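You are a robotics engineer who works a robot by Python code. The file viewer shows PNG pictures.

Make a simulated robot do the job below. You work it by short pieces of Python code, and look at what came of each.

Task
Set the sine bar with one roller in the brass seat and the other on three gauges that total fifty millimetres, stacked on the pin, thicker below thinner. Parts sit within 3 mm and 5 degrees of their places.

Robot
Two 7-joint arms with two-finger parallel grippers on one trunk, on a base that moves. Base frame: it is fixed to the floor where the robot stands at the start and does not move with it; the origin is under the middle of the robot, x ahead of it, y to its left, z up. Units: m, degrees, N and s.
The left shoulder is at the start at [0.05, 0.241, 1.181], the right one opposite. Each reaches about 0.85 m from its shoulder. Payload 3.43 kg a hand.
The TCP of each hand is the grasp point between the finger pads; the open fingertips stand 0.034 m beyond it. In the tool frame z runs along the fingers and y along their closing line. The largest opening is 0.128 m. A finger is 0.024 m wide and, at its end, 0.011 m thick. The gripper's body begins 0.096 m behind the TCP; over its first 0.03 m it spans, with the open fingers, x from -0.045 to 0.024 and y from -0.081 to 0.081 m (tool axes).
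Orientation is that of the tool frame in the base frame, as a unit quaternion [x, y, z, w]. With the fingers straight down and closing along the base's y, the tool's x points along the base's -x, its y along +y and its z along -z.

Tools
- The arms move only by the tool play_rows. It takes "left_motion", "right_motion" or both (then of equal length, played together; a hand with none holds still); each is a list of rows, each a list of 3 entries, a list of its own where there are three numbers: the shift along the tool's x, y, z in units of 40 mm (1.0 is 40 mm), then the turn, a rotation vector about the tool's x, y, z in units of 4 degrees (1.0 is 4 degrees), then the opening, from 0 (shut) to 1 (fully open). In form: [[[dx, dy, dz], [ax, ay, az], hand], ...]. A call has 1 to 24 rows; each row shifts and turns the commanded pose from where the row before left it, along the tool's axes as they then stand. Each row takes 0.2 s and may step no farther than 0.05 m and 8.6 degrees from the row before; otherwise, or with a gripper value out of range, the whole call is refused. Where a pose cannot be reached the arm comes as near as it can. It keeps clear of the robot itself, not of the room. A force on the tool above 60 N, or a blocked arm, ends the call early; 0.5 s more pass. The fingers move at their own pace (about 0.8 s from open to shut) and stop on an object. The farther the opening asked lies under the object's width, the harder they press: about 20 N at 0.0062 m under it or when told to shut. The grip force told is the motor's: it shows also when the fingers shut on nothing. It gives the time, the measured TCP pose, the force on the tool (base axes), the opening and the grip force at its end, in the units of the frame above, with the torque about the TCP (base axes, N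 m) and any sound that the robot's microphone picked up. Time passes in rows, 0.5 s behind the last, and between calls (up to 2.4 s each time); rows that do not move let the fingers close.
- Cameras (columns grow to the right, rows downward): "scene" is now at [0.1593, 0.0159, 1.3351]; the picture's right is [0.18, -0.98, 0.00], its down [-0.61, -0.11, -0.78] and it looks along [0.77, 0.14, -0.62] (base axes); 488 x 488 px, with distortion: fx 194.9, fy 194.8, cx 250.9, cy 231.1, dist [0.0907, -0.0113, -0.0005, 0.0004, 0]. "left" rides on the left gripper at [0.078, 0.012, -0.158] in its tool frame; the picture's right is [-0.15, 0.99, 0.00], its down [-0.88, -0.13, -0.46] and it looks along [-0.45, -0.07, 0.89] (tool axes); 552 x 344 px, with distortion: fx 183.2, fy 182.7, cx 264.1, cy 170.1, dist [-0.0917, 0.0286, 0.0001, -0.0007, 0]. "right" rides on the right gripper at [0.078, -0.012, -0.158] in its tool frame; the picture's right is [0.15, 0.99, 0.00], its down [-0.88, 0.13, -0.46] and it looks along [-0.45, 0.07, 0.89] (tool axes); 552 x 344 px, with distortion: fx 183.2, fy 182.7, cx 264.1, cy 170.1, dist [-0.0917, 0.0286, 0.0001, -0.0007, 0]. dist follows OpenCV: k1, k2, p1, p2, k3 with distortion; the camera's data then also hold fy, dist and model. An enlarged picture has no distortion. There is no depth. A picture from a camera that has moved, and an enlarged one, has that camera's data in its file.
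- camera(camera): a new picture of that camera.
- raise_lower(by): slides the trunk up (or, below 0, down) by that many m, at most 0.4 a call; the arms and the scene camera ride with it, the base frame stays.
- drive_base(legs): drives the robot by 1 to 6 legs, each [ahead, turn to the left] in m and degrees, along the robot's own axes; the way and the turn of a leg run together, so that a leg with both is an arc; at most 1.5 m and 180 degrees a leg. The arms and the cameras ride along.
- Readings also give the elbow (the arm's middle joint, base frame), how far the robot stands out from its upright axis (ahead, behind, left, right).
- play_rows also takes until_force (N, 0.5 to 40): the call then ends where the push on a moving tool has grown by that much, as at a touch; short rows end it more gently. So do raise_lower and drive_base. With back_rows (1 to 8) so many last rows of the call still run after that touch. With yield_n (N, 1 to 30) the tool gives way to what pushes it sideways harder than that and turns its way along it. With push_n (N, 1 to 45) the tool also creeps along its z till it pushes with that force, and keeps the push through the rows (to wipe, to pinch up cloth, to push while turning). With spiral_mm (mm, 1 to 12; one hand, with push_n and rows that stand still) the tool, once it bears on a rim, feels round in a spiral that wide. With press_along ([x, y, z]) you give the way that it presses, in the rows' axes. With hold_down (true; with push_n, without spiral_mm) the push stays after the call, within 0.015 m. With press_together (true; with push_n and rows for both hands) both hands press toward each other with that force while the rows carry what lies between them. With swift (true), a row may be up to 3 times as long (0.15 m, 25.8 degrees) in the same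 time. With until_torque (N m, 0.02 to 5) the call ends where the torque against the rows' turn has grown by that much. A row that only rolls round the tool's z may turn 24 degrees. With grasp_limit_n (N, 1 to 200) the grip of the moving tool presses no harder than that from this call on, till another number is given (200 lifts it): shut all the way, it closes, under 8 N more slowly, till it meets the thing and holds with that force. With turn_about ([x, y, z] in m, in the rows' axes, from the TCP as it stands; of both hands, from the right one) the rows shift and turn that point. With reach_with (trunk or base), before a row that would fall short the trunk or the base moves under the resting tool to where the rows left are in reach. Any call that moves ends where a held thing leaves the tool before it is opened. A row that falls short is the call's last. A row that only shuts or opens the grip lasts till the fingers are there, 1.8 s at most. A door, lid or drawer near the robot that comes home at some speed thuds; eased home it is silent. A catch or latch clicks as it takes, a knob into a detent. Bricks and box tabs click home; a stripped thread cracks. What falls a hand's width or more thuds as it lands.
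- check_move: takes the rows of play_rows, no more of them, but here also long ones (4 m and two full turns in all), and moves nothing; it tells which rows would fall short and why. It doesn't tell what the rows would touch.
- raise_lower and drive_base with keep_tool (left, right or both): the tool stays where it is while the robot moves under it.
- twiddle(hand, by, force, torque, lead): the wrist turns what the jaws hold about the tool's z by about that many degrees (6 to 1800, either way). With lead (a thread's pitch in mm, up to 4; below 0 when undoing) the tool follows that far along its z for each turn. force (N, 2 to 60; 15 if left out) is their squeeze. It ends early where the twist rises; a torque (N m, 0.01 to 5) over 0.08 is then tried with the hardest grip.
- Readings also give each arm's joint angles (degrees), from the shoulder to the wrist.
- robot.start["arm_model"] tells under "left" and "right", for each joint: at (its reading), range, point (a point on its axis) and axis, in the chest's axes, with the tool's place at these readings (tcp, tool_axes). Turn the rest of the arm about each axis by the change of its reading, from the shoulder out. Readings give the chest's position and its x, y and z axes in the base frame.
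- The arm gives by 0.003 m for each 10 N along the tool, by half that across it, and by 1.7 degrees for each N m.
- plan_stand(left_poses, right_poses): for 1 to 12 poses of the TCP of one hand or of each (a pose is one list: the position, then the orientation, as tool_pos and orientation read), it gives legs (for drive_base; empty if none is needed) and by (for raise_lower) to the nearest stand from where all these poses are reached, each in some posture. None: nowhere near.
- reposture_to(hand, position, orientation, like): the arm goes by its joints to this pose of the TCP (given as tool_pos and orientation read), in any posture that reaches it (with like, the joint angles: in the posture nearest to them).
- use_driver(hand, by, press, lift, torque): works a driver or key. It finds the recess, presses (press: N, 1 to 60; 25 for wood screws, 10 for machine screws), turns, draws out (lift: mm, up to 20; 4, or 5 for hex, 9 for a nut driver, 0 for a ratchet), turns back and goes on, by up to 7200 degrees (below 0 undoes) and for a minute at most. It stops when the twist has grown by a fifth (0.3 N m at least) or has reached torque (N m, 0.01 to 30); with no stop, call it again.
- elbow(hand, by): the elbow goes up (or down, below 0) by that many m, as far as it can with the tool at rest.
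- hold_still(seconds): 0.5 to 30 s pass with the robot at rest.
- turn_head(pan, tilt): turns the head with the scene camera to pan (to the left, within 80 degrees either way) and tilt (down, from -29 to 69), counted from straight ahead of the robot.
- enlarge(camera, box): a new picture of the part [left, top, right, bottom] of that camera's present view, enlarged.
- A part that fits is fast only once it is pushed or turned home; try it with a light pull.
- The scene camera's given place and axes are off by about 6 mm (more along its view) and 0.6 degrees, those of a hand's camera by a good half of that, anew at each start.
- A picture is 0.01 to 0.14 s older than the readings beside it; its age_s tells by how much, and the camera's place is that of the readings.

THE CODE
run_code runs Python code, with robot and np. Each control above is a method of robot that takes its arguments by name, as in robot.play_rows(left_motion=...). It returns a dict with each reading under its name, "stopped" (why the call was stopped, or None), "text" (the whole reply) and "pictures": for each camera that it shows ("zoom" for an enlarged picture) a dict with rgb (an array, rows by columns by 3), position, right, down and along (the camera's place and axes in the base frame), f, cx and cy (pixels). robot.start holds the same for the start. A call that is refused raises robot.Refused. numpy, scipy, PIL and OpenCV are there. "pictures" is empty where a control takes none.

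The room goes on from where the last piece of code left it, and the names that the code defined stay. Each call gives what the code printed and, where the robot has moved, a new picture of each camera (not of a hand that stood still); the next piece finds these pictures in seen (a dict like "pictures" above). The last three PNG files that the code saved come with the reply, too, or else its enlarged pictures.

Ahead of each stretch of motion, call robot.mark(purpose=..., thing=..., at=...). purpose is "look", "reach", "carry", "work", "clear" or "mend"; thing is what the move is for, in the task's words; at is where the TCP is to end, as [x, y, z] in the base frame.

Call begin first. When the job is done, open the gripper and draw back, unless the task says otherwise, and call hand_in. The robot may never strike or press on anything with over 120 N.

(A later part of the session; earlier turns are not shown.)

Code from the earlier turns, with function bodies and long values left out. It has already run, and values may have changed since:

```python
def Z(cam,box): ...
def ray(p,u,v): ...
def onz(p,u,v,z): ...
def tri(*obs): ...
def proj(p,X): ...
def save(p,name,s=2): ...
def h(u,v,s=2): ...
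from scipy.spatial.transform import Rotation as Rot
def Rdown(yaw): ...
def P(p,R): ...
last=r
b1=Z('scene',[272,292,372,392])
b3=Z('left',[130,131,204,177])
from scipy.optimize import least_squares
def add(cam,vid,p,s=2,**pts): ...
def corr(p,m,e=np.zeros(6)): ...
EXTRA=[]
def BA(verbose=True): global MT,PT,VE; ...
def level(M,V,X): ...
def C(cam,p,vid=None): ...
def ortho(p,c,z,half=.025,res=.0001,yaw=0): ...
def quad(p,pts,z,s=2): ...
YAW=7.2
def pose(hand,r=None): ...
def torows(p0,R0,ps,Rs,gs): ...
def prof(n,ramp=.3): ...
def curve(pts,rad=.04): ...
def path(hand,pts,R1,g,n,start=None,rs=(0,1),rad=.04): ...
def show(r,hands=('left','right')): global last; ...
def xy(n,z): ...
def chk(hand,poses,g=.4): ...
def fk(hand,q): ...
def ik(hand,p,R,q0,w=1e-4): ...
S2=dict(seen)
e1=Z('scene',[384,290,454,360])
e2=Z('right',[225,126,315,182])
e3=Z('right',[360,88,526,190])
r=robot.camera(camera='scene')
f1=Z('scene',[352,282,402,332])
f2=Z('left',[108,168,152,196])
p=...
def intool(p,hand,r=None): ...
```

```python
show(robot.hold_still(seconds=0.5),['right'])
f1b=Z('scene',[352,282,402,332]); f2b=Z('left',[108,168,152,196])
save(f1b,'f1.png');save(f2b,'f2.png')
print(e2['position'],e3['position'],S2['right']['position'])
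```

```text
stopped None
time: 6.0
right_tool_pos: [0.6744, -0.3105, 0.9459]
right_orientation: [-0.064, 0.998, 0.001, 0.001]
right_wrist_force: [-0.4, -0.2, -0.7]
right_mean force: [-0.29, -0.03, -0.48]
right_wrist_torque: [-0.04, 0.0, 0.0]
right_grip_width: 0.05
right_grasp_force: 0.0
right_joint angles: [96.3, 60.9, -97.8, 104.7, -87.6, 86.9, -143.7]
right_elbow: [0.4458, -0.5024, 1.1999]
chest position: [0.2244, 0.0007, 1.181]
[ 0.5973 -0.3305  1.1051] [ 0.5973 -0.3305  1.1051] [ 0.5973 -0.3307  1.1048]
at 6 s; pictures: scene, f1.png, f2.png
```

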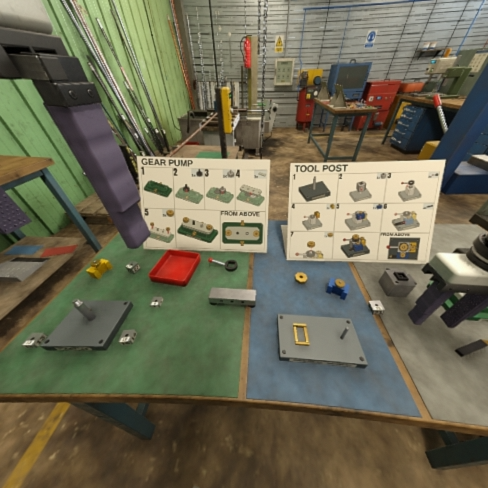

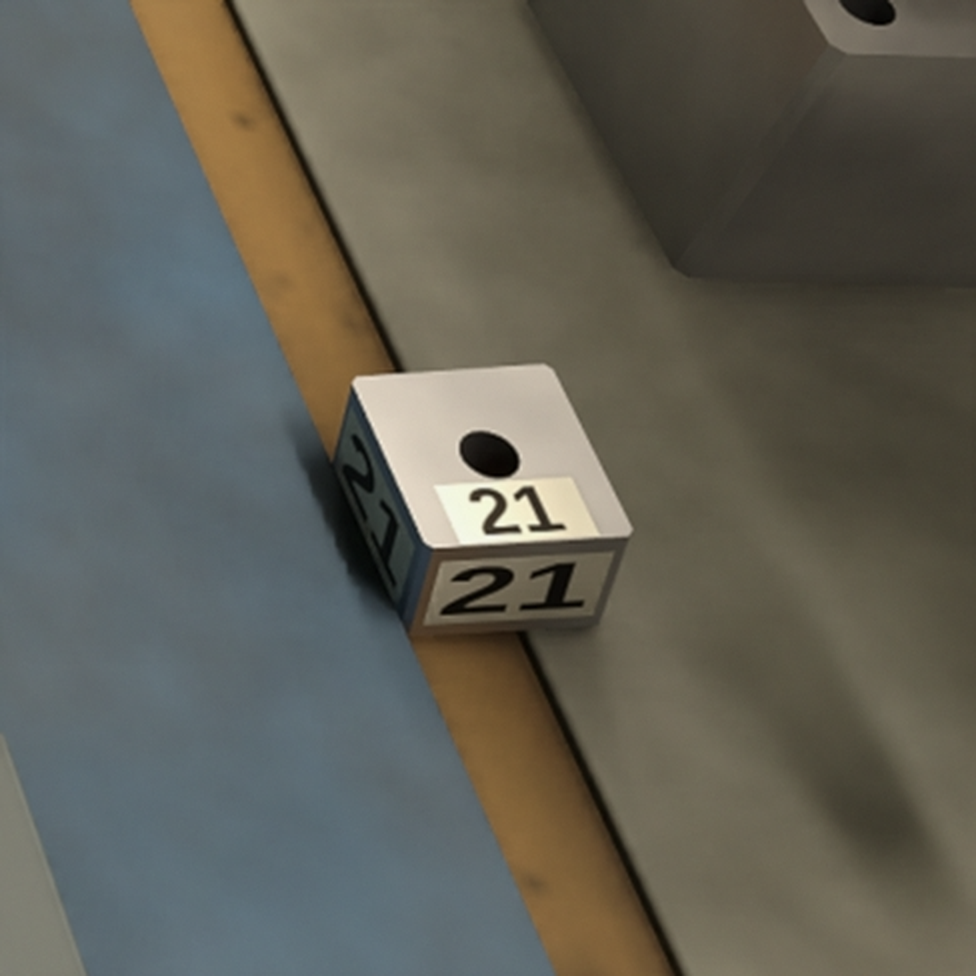

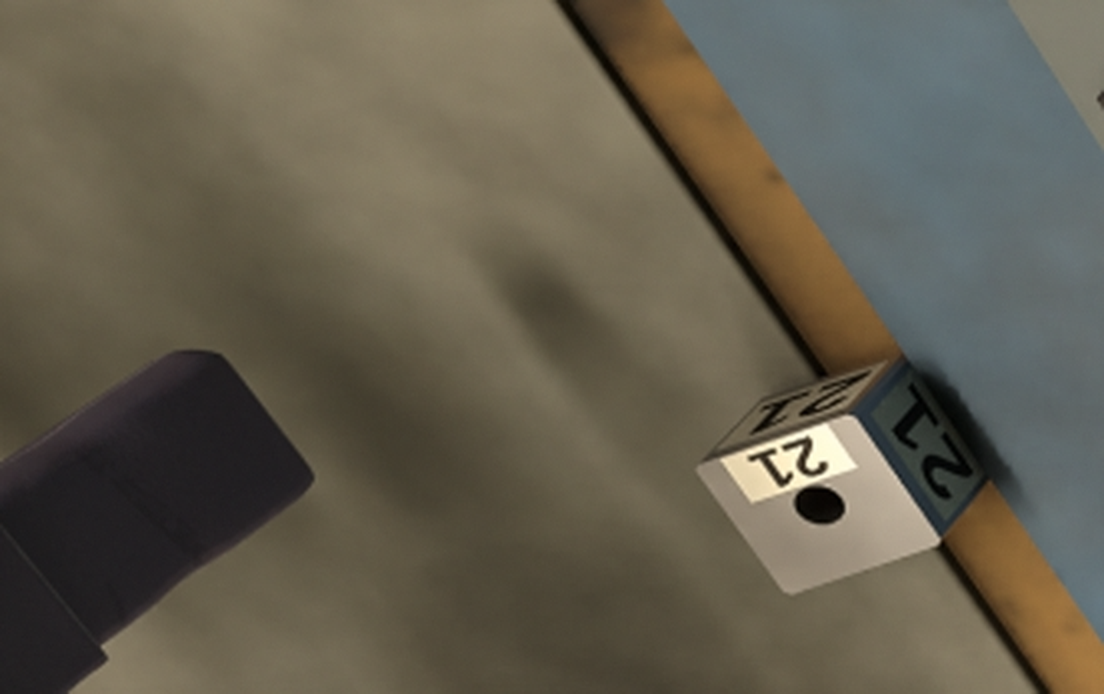

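```python
def mount(hand):
    s=1 if hand=='right' else -1
    Rm=np.array([[s*.147,.9891,0],[-.88,s*.1308,-.4567],[-.4518,s*.0671,.8896]]).T
    U,_,Vt=np.linalg.svd(Rm); return np.array([.078,-s*.012,-.158]),U@Vt
def toolfrom(p,hand):
    t,Rm=mount(hand); Rc=np.array([p['right'],p['down'],p['along']]).T
    R=Rot.from_matrix(Rc@Rm.T); return p['position']-R.apply(t),R
def astool(p,hand):
    t,Rm=mount(hand); q=dict(p); q['position']=t; q['right'],q['down'],q['along']=Rm.T; return q
def cpose(hand): return toolfrom(robot.camera(camera=hand)['pictures'][hand],hand)
def tipcon(hand,p,A,B):
    q=astool(p,hand)
    def g(M,V,X):
        c=corr(q,M[hand]); a=onz(c,*h(*A),.034); b=onz(c,*h(*B),.034)
        return [(a[1]+b[1])/2/.0003,((a[0]+b[0])/2-.012)/.0007,(a[0]-b[0])/.0003]
    return g
EXTRA[:]=[level,tipcon('right',e2,(243,191),(808,272))]
BA()
def fitgauge(obs,x0,prior=None):
    # obs: list of (pic,{idx:(u,v)}); idx 0 hole,1 far-left,2 far-right,3 near-right,4 near-left (top face)
    a=.0118; Mo=np.array([[0,0,0],[a,a,0],[a,-a,0],[-a,-a,0],[-a,a,0]])
    def f(x):
        R=Rot.from_euler('ZYX',x[3:],degrees=True); res=[]
        for p,d in obs:
            for i,q in d.items(): res+=list((proj(p,x[:3]+R.apply(Mo[i]))-h(*q))*(2 if i==0 else 1))
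        if prior: res+=list(prior(x))
        return res
    s=least_squares(f,x0,x_scale=[.001]*3+[1]*3); return s.x,np.std(s.fun)
G,e=fitgauge([(C('scene',f1,1),{0:(491,455),1:(354,378),2:(550,364),3:(636,536),4:(433,548)}),(C('left',f2,1),{0:(820,504),1:(942,542),2:(788,595),3:(697,466),4:(854,412)})],np.r_[PT['g21b'],7,0,0]); print(G,e)
print(cpose('right')[0],pose('right')[0])
```

```text
rms 0.4752630014586779 worst [('left', 1, 's3', array([-0.3, -2.1])), ('right', 2, 'pb', array([-0.1, -1.6])), ('left', 1, 's1', array([0.1, 1.5]))]
scene [-3.0247  0.7178 -0.084 ] [-0.0618 -0.3208  0.164 ] sd [1.  1.7 2.2] [0.13 0.1  0.09]
left [-0.7791  0.5451 -3.3711] [-0.0088 -0.1199 -0.0868] sd [1.2 1.4 2.5] [0.12 0.09 0.11]
right [-2.5307  0.1776  3.7192] [0.101  0.091  0.1242] sd [0.4 0.7 2.5] [0.1  0.07 0.1 ]
b1 [ 0.6329 -0.0061  0.8822] [1.2 0.7 2.4]
b2 [ 0.5618 -0.015   0.8822] [1.2 0.7 2.4]
b3 [ 0.5809 -0.1654  0.8822] [1.2 0.6 2.4]
b4 [ 0.6522 -0.1564  0.8821] [1.2 0.7 2.4]
g13 [0.5102 0.518  0.8739] [1.7 1.7 2.4]
g16 [0.5405 0.3278 0.877 ] [1.5 1.2 2.4]
g21 [ 0.6744 -0.3103  0.8821] [1.3 0.9 2.4]
g21b [ 0.71   -0.232   0.8801] [1.3 0.9 2.5]
g9 [0.6295 0.317  0.87  ] [1.5 1.2 2.4]
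h1 [0.6473 0.1461 0.8839] [1.5 1.  2.6]
h2 [0.6501 0.1192 0.8838] [1.5 0.9 2.6]
h3 [0.6525 0.0923 0.8843] [1.5 0.9 2.6]
k1 [0.674  0.1803 0.8945] [1.6 1.1 2.6]
k2 [0.6859 0.064  0.8948] [1.5 0.8 2.6]
k3 [0.6556 0.0609 0.8952] [1.4 0.8 2.6]
k4 [0.6442 0.1772 0.8945] [1.5 1.  2.6]
pb [ 0.6133 -0.1351  0.881 ] [1.2 0.7 2.4]
pin [ 0.6134 -0.1352  0.9252] [1.1 0.6 2.4]
s1 [ 0.6212 -0.0323  0.8873] [1.2 0.7 2.4]
s2 [ 0.6254 -0.0613  0.8862] [1.2 0.7 2.4]
s3 [ 0.5836 -0.0666  0.886 ] [1.2 0.7 2.4]
s4 [ 0.5796 -0.0377  0.887 ] [1.2 0.7 2.4]
t1 [0.52   0.367  0.8838] [1.5 1.3 2.4]
t2 [0.6053 0.3777 0.8838] [1.6 1.3 2.4]
t3 [0.5065 0.4739 0.8838] [1.6 1.6 2.4]
t4 [0.5918 0.4847 0.8838] [1.7 1.6 2.4]
tp [0.5624 0.4265 0.954 ] [1.6 1.5 2.4]
('left', 0) [0.  0.2 0.1] [ 0.02 -0.01  0.01]
('left', 1) [-0.1 -0.3  0. ] [-0.03  0.01 -0.01]
('right', 0) [ 0.2 -0.  -0.2] [ 0.03 -0.01 -0.03]
('right', 1) [-0.4 -0.   0.4] [0.01 0.02 0.05]
('right', 2) [ 0.2 -0.  -0.3] [-0.02  0.   -0.02]
('scene', 0) [ 0.3 -0.1  0. ] [ 0.01 -0.01  0.  ]
('scene', 1) [-0.3  0.2 -0. ] [ 0.    0.01 -0.  ]
[  0.7101  -0.2322   0.8799   8.0801  -1.3717 -11.5367] 0.3776440860358237
[ 0.6732 -0.3084  0.9473] [ 0.6744 -0.3105  0.9459]
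at 6 s; pictures: none, as the robot has not moved
```

```python
print('block corner',onz(C('scene',f1,1),*h(680,275),.861))
Rg=Rot.from_euler('ZYX',[7.8,0,-10.5],degrees=True); n21=Rg.apply([0,0,1]); R21=Rg*Rdown(0)
Tg=G[:3]+n21*(.034-.0115)
robot.mark(purpose='reach',thing='21 mm gauge',at=list(map(float,Tg)))
rows=path('right',[Tg+n21*.045,Tg+n21*.024],R21,.04/.128,5,start=cpose('right'))
show(robot.play_rows(right_motion=rows),['right']); print(Tg+n21*.024,cpose('right')[0])
g1=Z('right',[230,130,306,178]); g2=Z('scene',[350,265,410,325]); save(g1,'g1.png');save(g2,'g2.png')
```

```text
block corner [ 0.7574 -0.2762  0.861 ]
right len 0.108 max step 30.0 mm 2.9 deg
stopped None
time: 7.3
right_tool_pos: [0.7099, -0.2246, 0.924]
right_orientation: [-0.069, 0.993, -0.094, 0.006]
right_wrist_force: [0.5, -0.3, 0.4]
right_wrist_torque: [0.02, -0.03, 0.02]
right_grip_width: 0.0399
right_grasp_force: 0.0
right_joint angles: [94.2, 39.2, -100.3, 97.4, -94.7, 90.3, -129.7]
right_elbow: [0.526, -0.4196, 1.194]
right joints allow a turn about the tool's z of: [300.0, -40.0]
chest position: [0.2243, 0.0004, 1.181]
[ 0.709  -0.2238  0.9256] [ 0.7088 -0.2246  0.9236]
at 7 s; pictures: scene, right, g1.png, g2.png
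```

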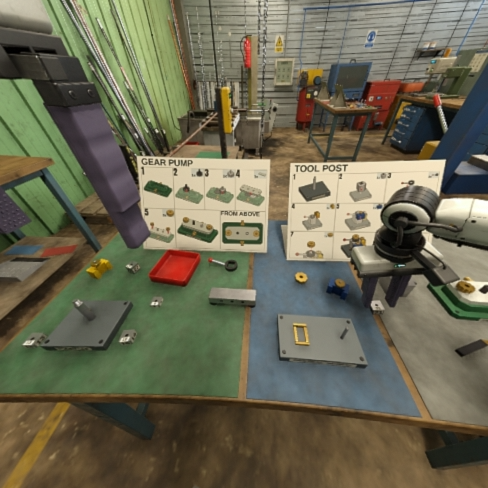

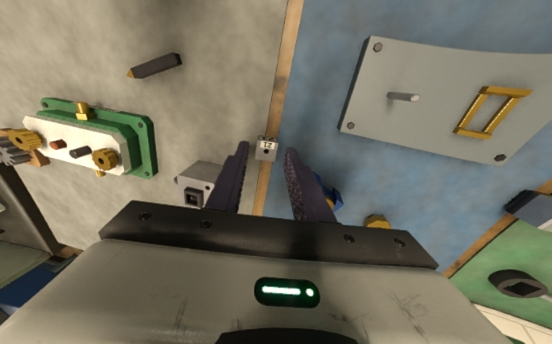

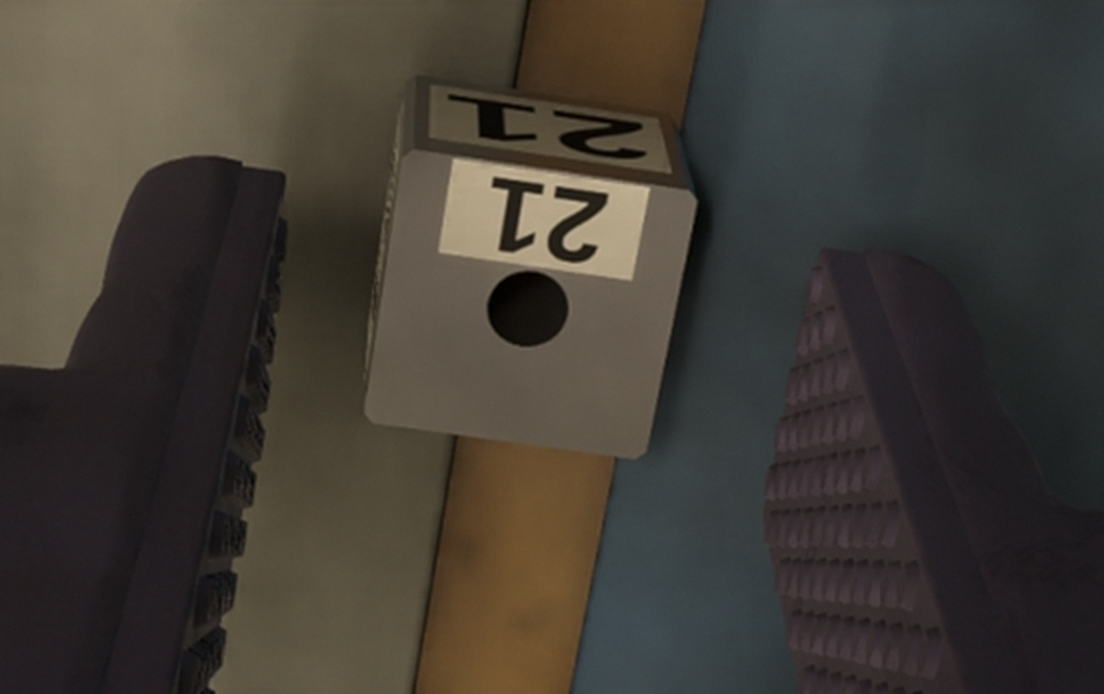

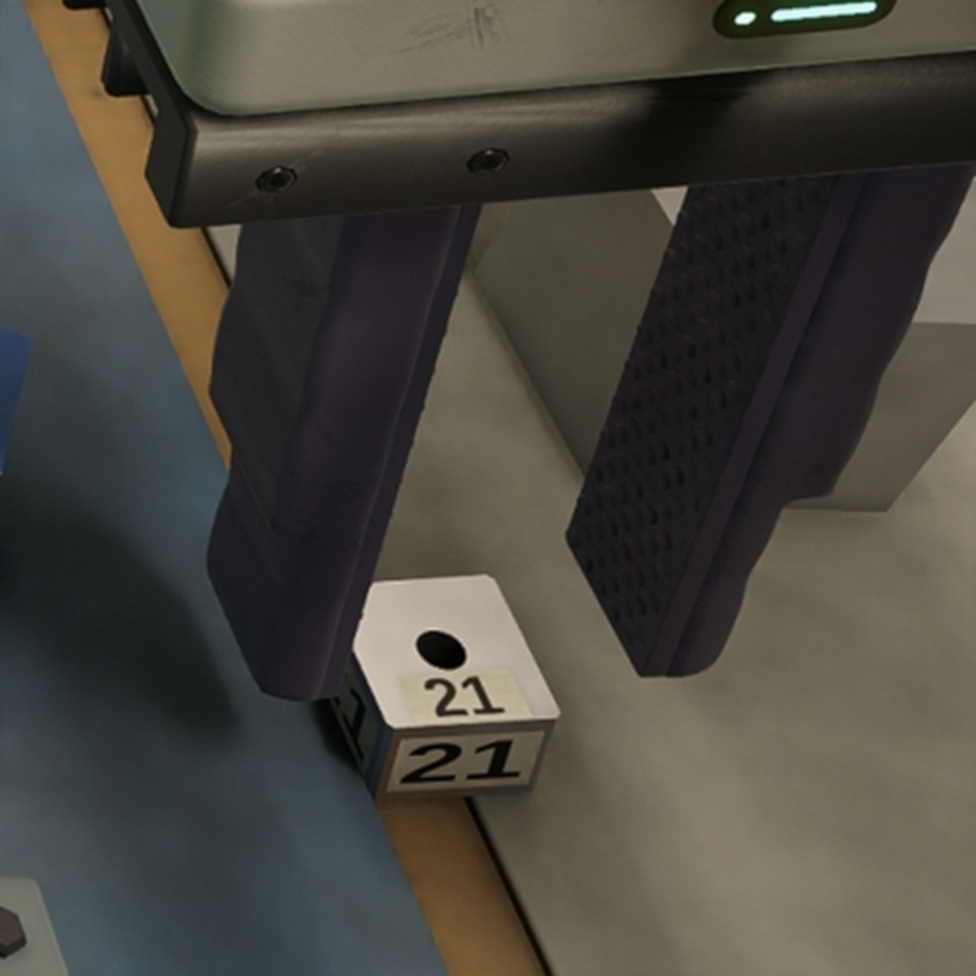

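```python
g3=Z('right',[335,30,551,170]); save(g3,'g3.png')
c=C('right',g3)
for n in ['b1','b2','b3','b4','pin','pb']: print(n,proj(c,PT[n])*2+.5)
```

```text
b1 [913.567  638.5334]
b2 [1270.3935  233.1882]
b3 [293.8137  88.1311]
b4 [139.1006 488.0012]
pin [484.0256 343.5917]
pb [343.3596 331.4268]
at 7 s; pictures: g3.png
```

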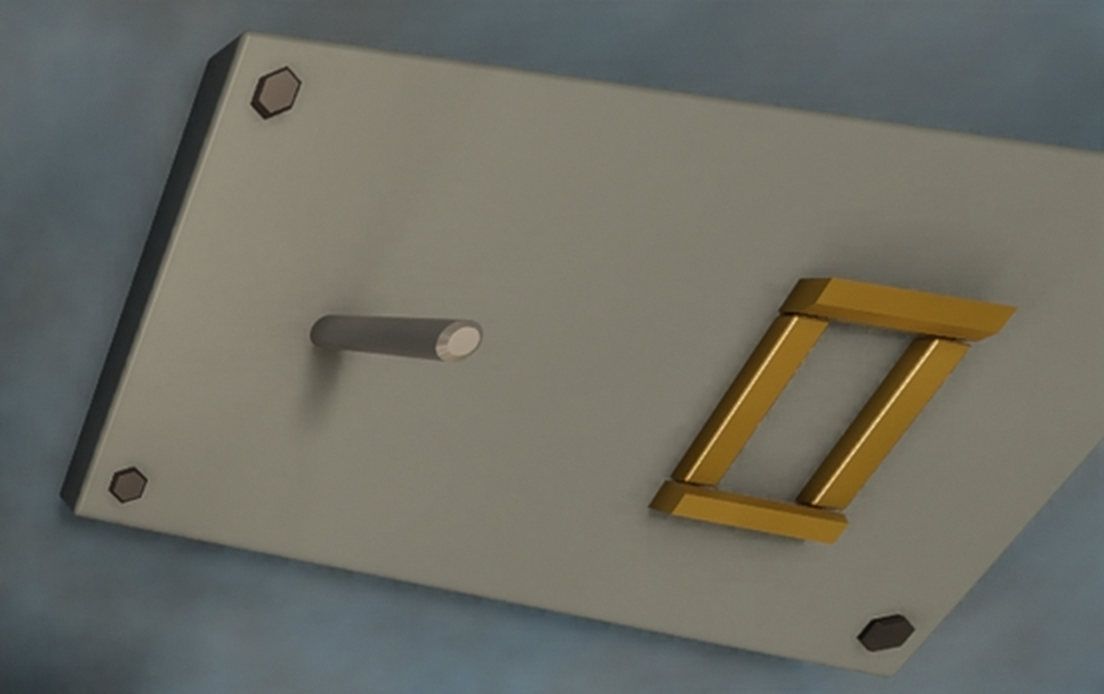

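```python
def same(p,q):
    print('cam shift',(p['position']-q['position'])*1000)
    for k in('position','right','down','along'): p[k]=q[k]
    return p
same(g2,b1); same(e1,b1)
add('right',3,g3,b1=(888,633),b3=(278,91),b4=(128,484),pin=(462,342),pb=(328,332))
add('right',3,g1,g21b=(527,309),ft3=(285,173)); add('scene',1,g2,ft3=(643,675),g21b=(441,649))
add('right',2,e2,ft2=(243,191)); add('scene',1,e1,ft2=(862,506))
def tip3d(hand,vid,p,name):
    q=astool(p,hand)
    def g(M,V,X):
        c=corr(p,M[hand],V[(hand,vid)]); ct=corr(q,M[hand])
        d=X[name]-c['position']; x=ct['position']+sum(ct[k]*(d@c[k]) for k in('right','down','along'))
        return [(x[2]-.034)/.0007]
    return g
EXTRA+= [tipcon('right',g1,(285,173),(823,250)),tip3d('right',3,g1,'ft3'),tip3d('right',2,e2,'ft2')]
BA()
def w2t(hand,vid,p,X):
    c=C(hand,p,vid); ct=corr(astool(p,hand),MT[hand]); d=X-c['position']
    return ct['position']+sum(ct[k]*(d@c[k]) for k in('right','down','along'))
print(w2t('right',3,g1,PT['g21b']),w2t('right',3,g1,PT['ft3']))
print(fitgauge([(C('right',g1,3),{0:(527,309),1:(645,461),2:(362,421),3:(405,148),4:(699,191)}),(C('scene',f1,1),{0:(491,455),1:(354,378),2:(550,364),3:(636,536),4:(433,548)})],G))
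```

```text
cam shift [ 0.1 -0.3  0.2]
cam shift [0.1 0.  0.1]
rms 0.494914000976621 worst [('left', 1, 's3', array([-0.3, -2.1])), ('left', 1, 's1', array([0.1, 1.5])), ('right', 3, 'b4', array([0.3, 1.4]))]
scene [-2.6988  0.3362 -1.8885] [-0.0344 -0.3502  0.176 ] sd [1.  1.2 1.3] [0.12 0.09 0.08]
left [-0.7851  0.4869 -5.3065] [-0.0196 -0.0949 -0.0776] sd [1.1 1.3 1.4] [0.12 0.09 0.11]
right [-2.8372  0.5895  1.7247] [0.1375 0.1171 0.1828] sd [0.3 0.5 1. ] [0.08 0.06 0.09]
b1 [ 0.6329 -0.0064  0.8827] [0.8 0.6 0.9]
b2 [ 0.5616 -0.0153  0.8828] [0.8 0.5 0.9]
b3 [ 0.5806 -0.1659  0.8828] [0.7 0.5 0.8]
b4 [ 0.6519 -0.157   0.8827] [0.7 0.5 0.8]
ft2 [ 0.6649 -0.3361  0.9112] [0.7 0.6 0.7]
ft3 [ 0.7001 -0.2519  0.8958] [0.7 0.6 0.7]
g13 [0.5098 0.5191 0.8745] [1.4 1.5 1. ]
g16 [0.5401 0.3284 0.8776] [1.1 1.  1. ]
g21 [ 0.6743 -0.311   0.8827] [0.8 0.7 0.9]
g21b [ 0.7098 -0.2322  0.8813] [0.7 0.5 0.8]
g9 [0.6294 0.3175 0.8706] [1.2 1.  1. ]
h1 [0.6472 0.1462 0.8845] [1.2 0.8 1.3]
h2 [0.65   0.1192 0.8844] [1.2 0.7 1.3]
h3 [0.6524 0.0923 0.8849] [1.1 0.7 1.3]
k1 [0.674  0.1805 0.8951] [1.3 0.9 1.4]
k2 [0.6859 0.064  0.8954] [1.2 0.7 1.4]
k3 [0.6555 0.0608 0.8958] [1.1 0.6 1.3]
k4 [0.6441 0.1774 0.8952] [1.2 0.8 1.3]
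pb [ 0.6131 -0.1356  0.8816] [0.7 0.5 0.8]
pin [ 0.6132 -0.1357  0.9259] [0.7 0.5 0.8]
s1 [ 0.621  -0.0326  0.8879] [0.8 0.5 1. ]
s2 [ 0.6252 -0.0616  0.8868] [0.8 0.5 1. ]
s3 [ 0.5833 -0.0669  0.8866] [0.8 0.5 1. ]
s4 [ 0.5793 -0.038   0.8876] [0.8 0.5 1. ]
t1 [0.5196 0.3677 0.8845] [1.2 1.1 1. ]
t2 [0.6051 0.3784 0.8845] [1.2 1.1 1. ]
t3 [0.5061 0.4748 0.8844] [1.3 1.3 1. ]
t4 [0.5916 0.4857 0.8845] [1.4 1.4 1. ]
tp [0.5621 0.4274 0.9548] [1.3 1.3 1.1]
('left', 0) [-0.1  0.3  0. ] [0.02 0.   0.01]
('left', 1) [ 0.  -0.3  0.1] [-0.02 -0.   -0.01]
('right', 0) [ 0.2 -0.1 -0.3] [ 0.01 -0.01 -0.03]
('right', 1) [-0.3 -0.2  0.2] [-0.02  0.    0.08]
('right', 2) [ 0.3 -0.3 -1.5] [-0.05 -0.   -0.05]
('right', 3) [-0.1  0.6  1.4] [ 0.06  0.02 -0.03]
('scene', 0) [ 0.1 -0.2  0. ] [0.   0.   0.01]
('scene', 1) [-0.1  0.2 -0. ] [ 0. -0. -0.]
[-0.0001 -0.0002  0.0444] [ 0.0122 -0.0207  0.0336]
(array([  0.7096,  -0.2322,   0.8817,   7.7721,  -1.6031, -10.7156]), np.float64(0.8527064684491826))
at 7 s; pictures: none, as the robot has not moved
```

```python
def estpose(hand,vid,p): return toolfrom(corr(p,np.zeros(6),VE[(hand,vid)]),hand)
CMD={'right':estpose('right',3,g1)}
def plan(hand,pts,R1,g,n,**k):
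    rows=path(hand,pts,R1,g,n,start=CMD[hand],**k); CMD[hand]=(np.array(pts[-1],float),R1); return rows
def still(g,n=1): return [[[0,0,0],[0,0,0],float(g)]]*n
def L3(v): return list(map(float,v))
p,R=CMD['right']; T=p+R.apply([0,0,.0215])
robot.mark(purpose='reach',thing='21 mm gauge',at=L3(T))
rows=plan('right',[T],R,.04/.128,3)+still(0)
show(robot.play_rows(right_motion=rows),['right']); print(T)
i1=Z('right',[230,130,306,178]); save(i1,'i1.png')
```

```text
right len 0.022 max step 9.9 mm 0.0 deg
stopped None
time: 8.9
right_tool_pos: [0.7102, -0.2293, 0.9022]
right_orientation: [-0.069, 0.993, -0.094, 0.007]
right_wrist_force: [0.5, -0.2, 1.2]
right_wrist_torque: [-0.05, 0.02, -0.04]
right_grip_width: 0.0239
right_grasp_force: 20.1
right_joint angles: [93.2, 39.3, -102.7, 96.8, -95.8, 87.3, -129.9]
right_elbow: [0.5268, -0.4229, 1.189]
right joints allow a turn about the tool's z of: [300.0, -40.0]
chest position: [0.226, -0.0002, 1.1813]
[ 0.7091 -0.2278  0.9038]
at 9 s; pictures: scene, right, i1.png
```

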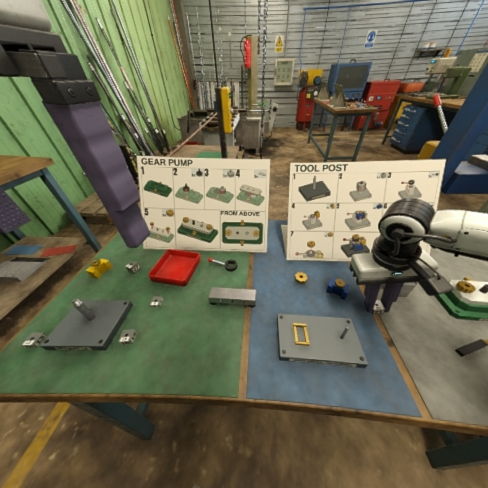

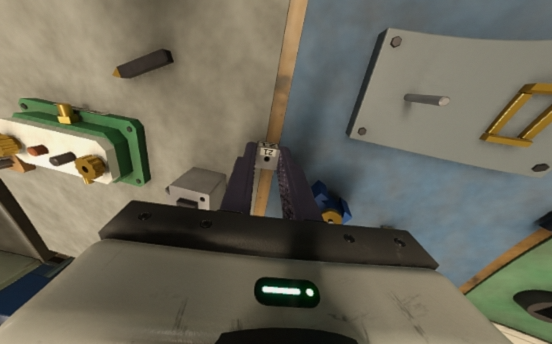

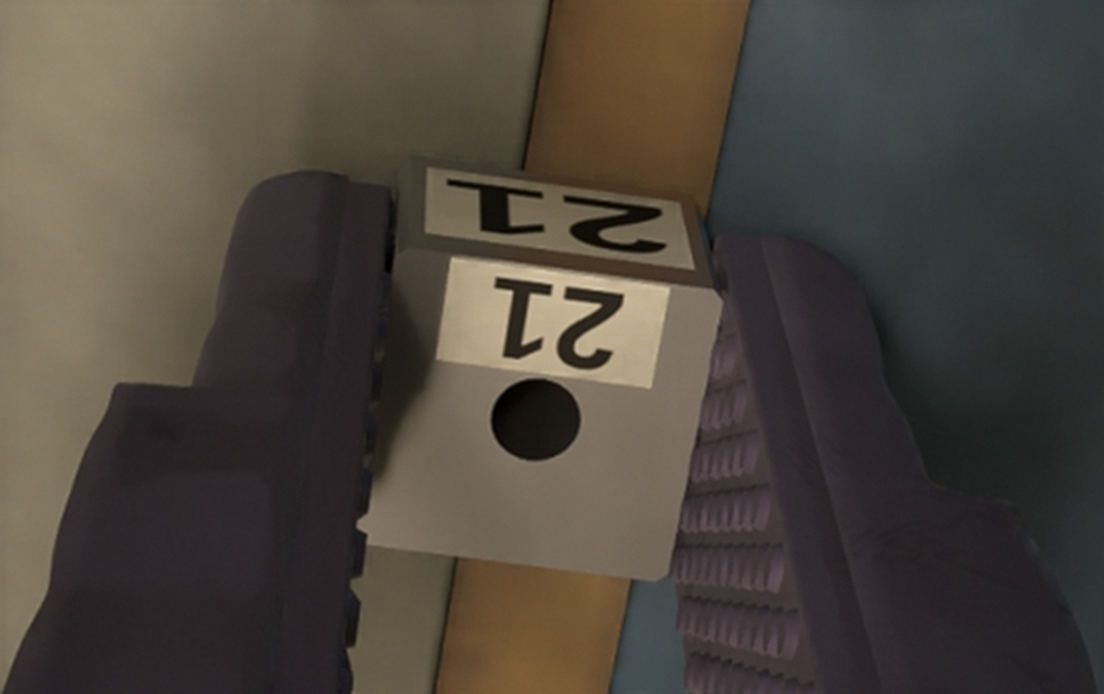

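```python
ct=corr(astool(i1,'right'),MT['right']); print(onz(ct,*h(535,419),.023))
p,R=CMD['right']; T=xy('pin',.9755)
robot.mark(purpose='carry',thing='21 mm gauge',at=L3(xy('pin',.925)))
rows=plan('right',[[p[0]-.005,p[1]+.012,.99],xy('pin',.99),T],Rdown(YAW),0,10,rs=(.1,.8))
show(robot.play_rows(right_motion=rows),['right']); print(T)
j1=Z('right',[230,120,306,168]); j2=Z('scene',[320,290,380,350]); j3=Z('left',[126,148,174,178]); j4=Z('right',[225,85,385,185])
save(j1,'j1.png');save(j2,'j2.png');save(j3,'j3.png')
```

```text
[-0.0006  0.0002  0.023 ]
right len 0.205 max step 28.4 mm 2.1 deg
stopped None
time: 11.3
right_tool_pos: [0.6137, -0.1365, 0.9741]
right_orientation: [-0.061, 0.998, 0.001, 0.0]
right_wrist_force: [0.7, 0.1, -1.4]
right_wrist_torque: [0.02, -0.02, 0.01]
right_grip_width: 0.0239
right_grasp_force: 19.8
right_joint angles: [98.8, 39.8, -94.4, 116.5, -83.4, 88.0, -110.8]
right_elbow: [0.5219, -0.4229, 1.2158]
right joints allow a turn about the tool's z of: [280.0, -60.0]
chest position: [0.2252, 0.0005, 1.1812]
[ 0.6132 -0.1357  0.9755]
at 11 s; pictures: scene, right, j1.png, j2.png, j3.png
```

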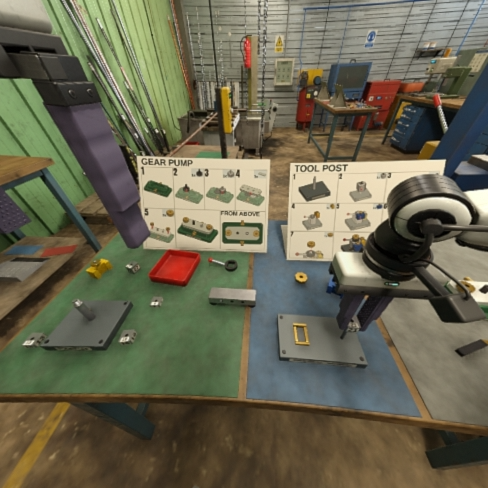

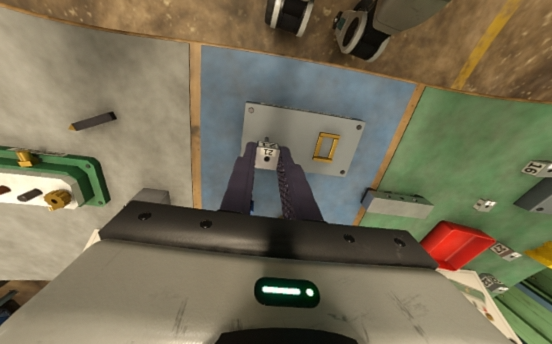

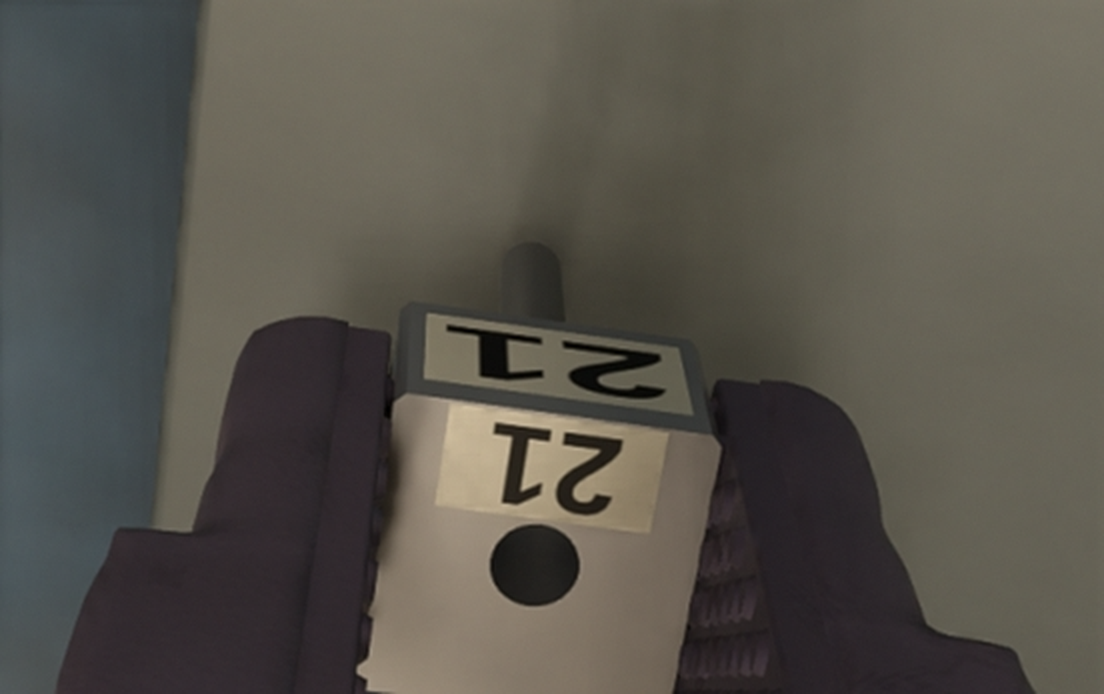

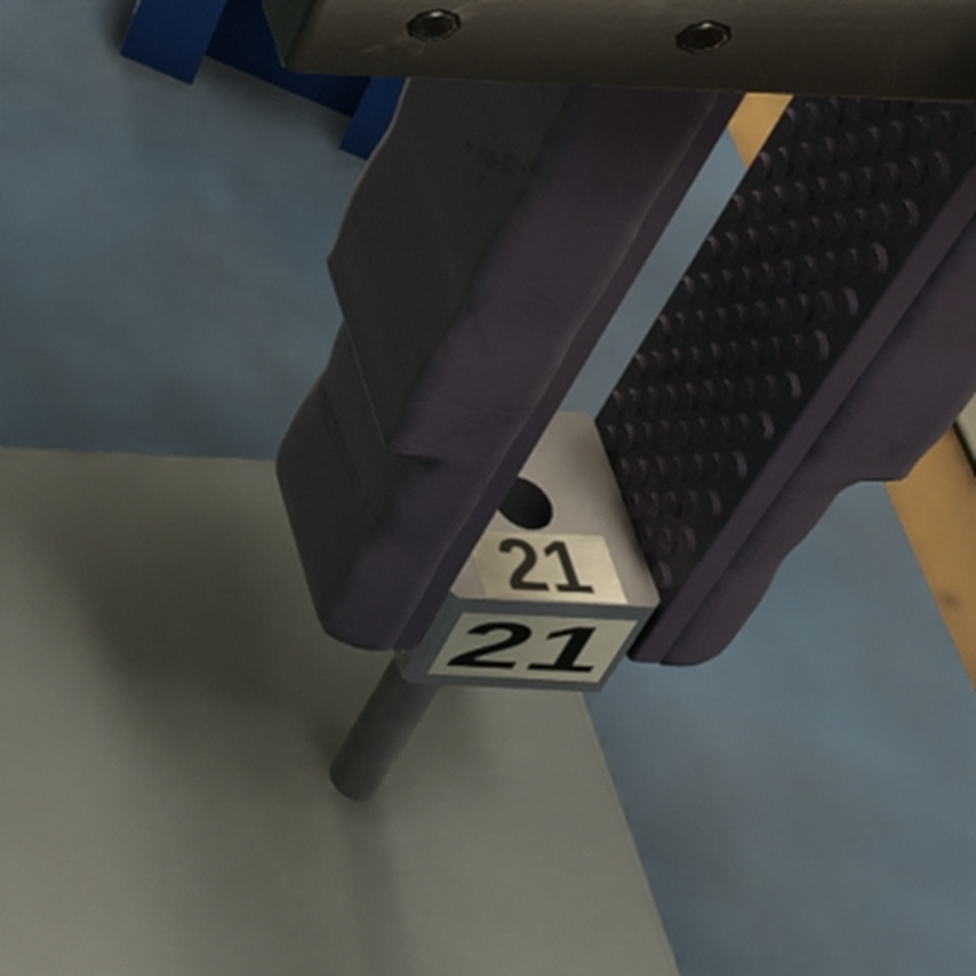

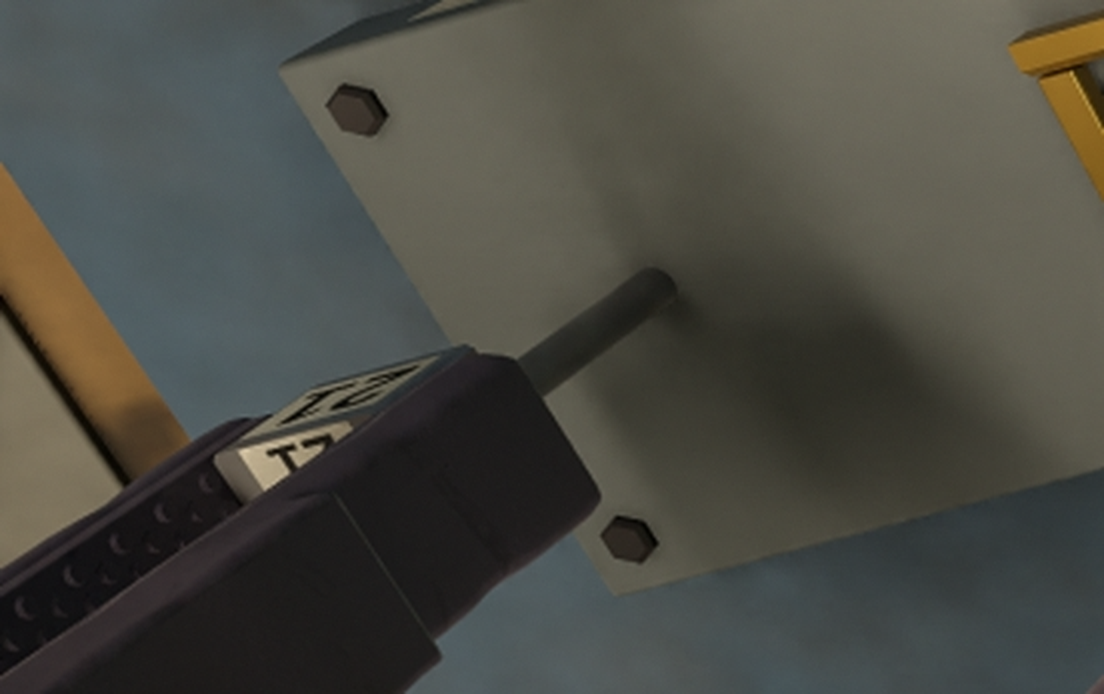

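```python
save(j4,'j4.png')
for cam,p in(('scene',same(j2,b1)),('left',same(j3,b3))):
    print([proj(C(cam,p,1),PT[n])*2+.5 for n in('pb','b3','b4')])
```

```text
cam shift [ 0.3  0.  -0.1]
cam shift [0.3 0.  0.1]
[array([351.6371, 773.6009]), array([ 653.3539, 1079.7391]), array([467.165 , 517.8463])]
[array([656.9663, 288.9972]), array([355.5735, 114.8015]), array([627.6239, 542.9545])]
at 11 s; pictures: j4.png
```

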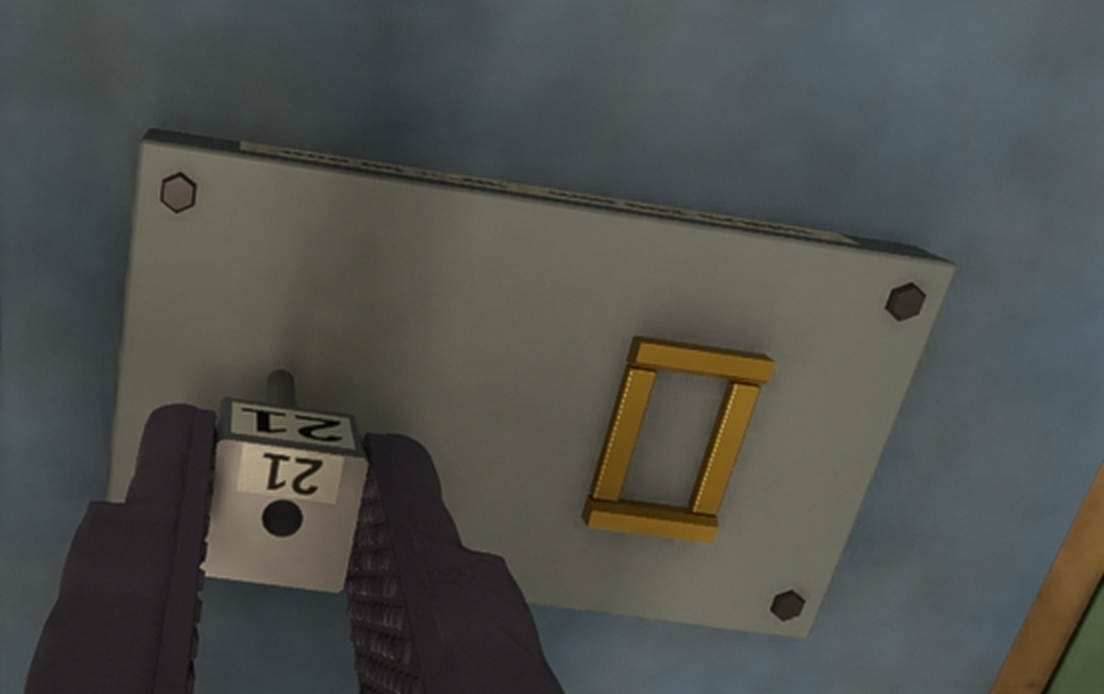

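```python
add('right',4,j4,b1=(788,606),b2=(907,302),b3=(178,192))
add('right',4,j1,pb=(531,273),H1=(535,565),L1a=(450,404),L1b=(669,433))
add('scene',1,j2,H1=(522,502),L1a=(627,603))
add('left',1,j3,L1a=(237,452),L1b=(345,424))
BA(False)
for n in('H1','L1a','L1b','pin','pb'): print(n,PT[n],w2t('right',4,j1,PT[n])*1000)
print(estpose('right',4,j1)[0],VE[('right',4)][:3]*1000)
```

```text
rms 0.4995113117505758 worst [('left', 1, 's3', array([-0.4, -2. ])), ('left', 1, 's1', array([0.1, 1.5])), ('right', 3, 'b4', array([0.3, 1.5]))]
H1 [ 0.6132 -0.1362  0.9535] [ 0.0856  0.1252 21.1187]
L1a [ 0.6025 -0.1456  0.9539] [11.9213 -7.8834 20.6251]
L1b [ 0.6004 -0.1298  0.9541] [11.9773  8.0706 20.5123]
pin [ 0.6131 -0.1354  0.926 ] [ 0.1133  0.8277 48.5767]
pb [ 0.613  -0.1353  0.8817] [ 0.2468  0.8848 92.9223]
[ 0.6133 -0.1364  0.9746] [ 0.0428 -0.8087 -0.3189]
at 11 s; pictures: none, as the robot has not moved
```

```python
def down(d0,steps,g=0):
    rows=[[[0,0,s/40],[0,0,0],g] for s in steps]; rows[0][0][0]=d0[0]/40; rows[0][0][1]=d0[1]/40; return rows
robot.mark(purpose='carry',thing='21 mm gauge',at=[.6131,-.1355,.9235])
show(robot.play_rows(right_motion=down((0,.7),[2.5,2,1.5,1.5,1.5,2,3,5,5,5,5,5,4,3,2,1.5,1,1,1,1]),until_force=5),['right'])
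k1=Z('right',[230,125,306,173]); k2=Z('scene',[315,300,375,360]); save(k1,'k1.png'); save(k2,'k2.png')
```

```text
stopped stopped in row 20 (right hand): the force on the tool changed by as much as was asked; the commanded pose now lies on the row's line, as far along as the tool got
time: 16.0
right_tool_pos: [0.6145, -0.1372, 0.9233]
right_orientation: [-0.061, 0.998, 0.001, 0.001]
right_wrist_force: [0.1, 0.6, 0.0]
right_wrist_torque: [0.0, 0.01, 0.02]
right_grip_width: 0.0239
right_grasp_force: 19.9
right_joint angles: [93.2, 39.5, -97.8, 116.6, -90.5, 83.6, -110.1]
right_elbow: [0.5269, -0.4237, 1.19]
right joints allow a turn about the tool's z of: [280.0, -60.0]
chest position: [0.225, 0.0006, 1.1812]
stopped in row 20 (right hand): the force on the tool changed by as much as was asked; the commanded pose now lies on the row's line, as far along as the tool got
at 16 s; pictures: scene, right, k1.png, k2.png
```

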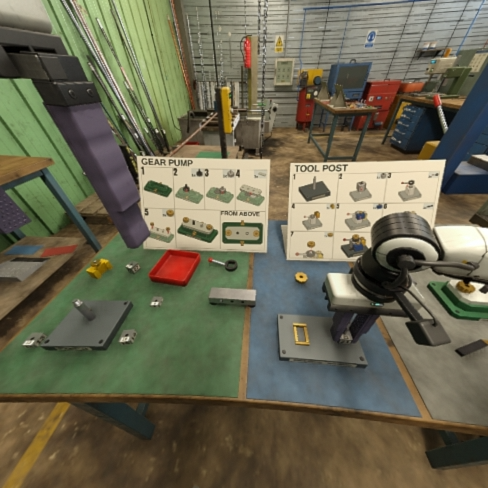

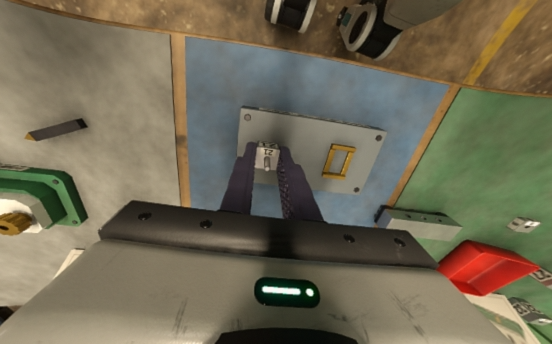

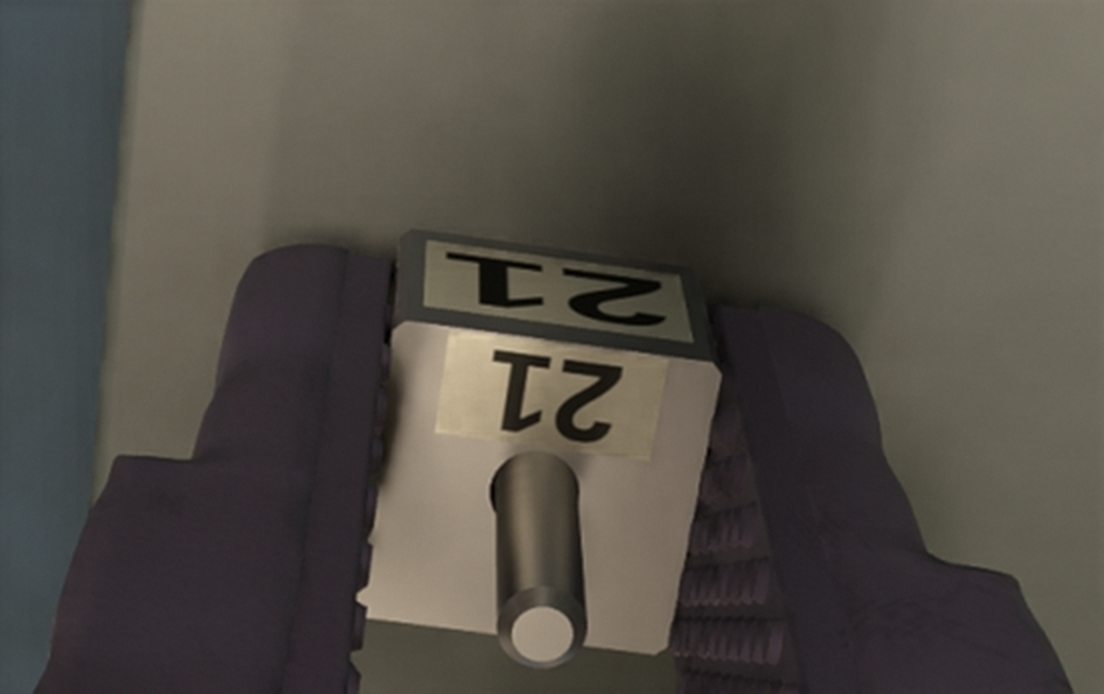

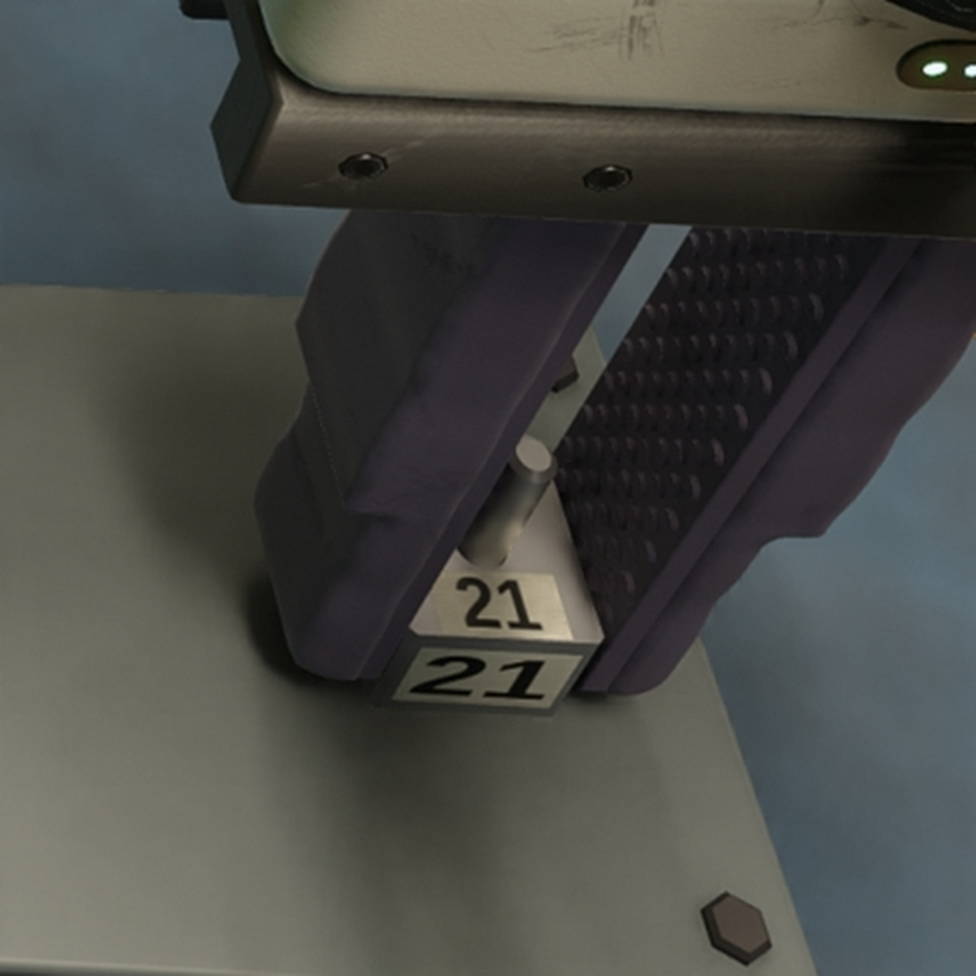

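```python
CMD['right']=(np.array([.6132,-.1357,.9235]),Rdown(YAW))
T=np.array([.63,-.40,1.0])
robot.mark(purpose='clear',thing='21 mm gauge',at=L3(T))
g=.04/.128
rows=still(g)+plan('right',[[.6132,-.1357,1.0],T],Rdown(YAW),g,11,rad=.03)
show(robot.play_rows(right_motion=rows),['right'])
qa=np.array(last['left_joint angles']); qb,_=ik('left',xy('g16',1.05),Rdown(103),np.array([104,79,-80,128,-73,107,-25.]))
for t in np.linspace(0,1,9):
    p,R,_=fk('left',qa+(qb-qa)*t); print(p,R.apply([0,0,1]))
```

```text
right len 0.330 max step 41.5 mm 0.0 deg
stopped None
time: 19.2
right_tool_pos: [0.6292, -0.4016, 0.9994]
right_orientation: [-0.061, 0.998, 0.002, 0.001]
right_wrist_force: [-0.5, 0.2, 0.1]
right_wrist_torque: [-0.05, -0.02, 0.0]
right_grip_width: 0.0398
right_grasp_force: 0.0
right_joint angles: [99.3, 76.8, -90.8, 107.5, -85.4, 97.0, -156.2]
right_elbow: [0.3645, -0.5407, 1.1948]
right joints allow a turn about the tool's z of: [320.0, -10.0]
chest position: [0.2246, 0.0003, 1.1809]
[0.5167 0.2322 1.232 ] [ 0.0003 -0.0008 -1.    ]
[0.5163 0.298  1.2263] [ 0.058  -0.0056 -0.9983]
[0.508  0.3493 1.2071] [ 0.086  -0.0436 -0.9953]
[0.5011 0.3802 1.1761] [ 0.0922 -0.1019 -0.9905]
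[0.501  0.3897 1.1401] [ 0.0801 -0.1599 -0.9839]
[0.5079 0.3816 1.1062] [ 0.0534 -0.1945 -0.9794]
[0.5188 0.3629 1.0792] [ 0.0213 -0.1857 -0.9824]
[0.5301 0.3424 1.0606] [-0.0013 -0.1213 -0.9926]
[0.5401 0.3287 1.05  ] [-0.  0. -1.]
at 19 s; pictures: scene, right
```

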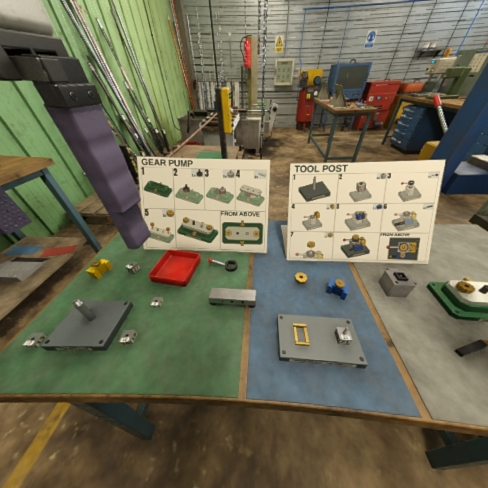

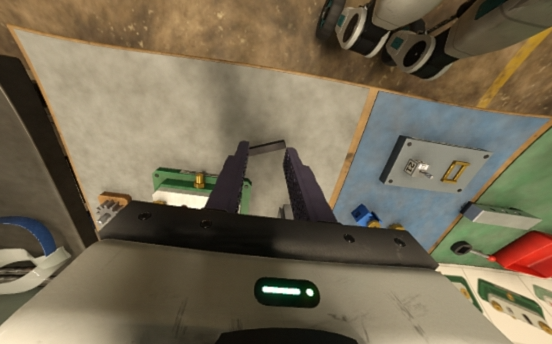

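```python
m1=Z('right',[376,126,498,202]); save(m1,'m1.png')
T=xy('g16',1.02); R16=Rdown(103.2)
qb,_=ik('left',T,R16,np.array([104,79,-85,128,-73,103,-25.]))
robot.mark(purpose='reach',thing='16 mm gauge',at=L3(xy('g16',.899)))
show(robot.reposture_to(hand='left',position=L3(T),orientation=L3(R16.as_quat()),like=L3(qb)),['left'])
chk('left',[(xy('g16',.899),R16),(xy('g16',.98),R16),(xy('pin',.98),Rdown(97.2)),(xy('pin',.94),Rdown(97.2)),(xy('pin',1.0),Rdown(97.2)),(xy('g13',1.01),Rdown(97.2)),(xy('g13',.897),Rdown(97.2)),(xy('g13',1.01),Rdown(97.2)),(xy('pin',1.0),Rdown(97.2)),(xy('pin',.95),Rdown(97.2))])
```

```text
stopped None
time: 23.7
left_tool_pos: [0.5389, 0.3284, 1.0195]
left_orientation: [0.783, -0.622, -0.001, 0.001]
left_wrist_force: [-0.4, -0.1, -1.3]
left_wrist_torque: [0.03, 0.06, 0.01]
left_grip_width: 0.128
left_grasp_force: 0.0
left_joint angles: [78.0, 80.4, -61.1, 131.2, -79.9, 104.1, -25.4]
left_elbow: [0.3438, 0.546, 1.1766]
chest position: [0.2251, 0.0007, 1.1833]
every row is in reach
at 24 s; pictures: scene, left, m1.png
```

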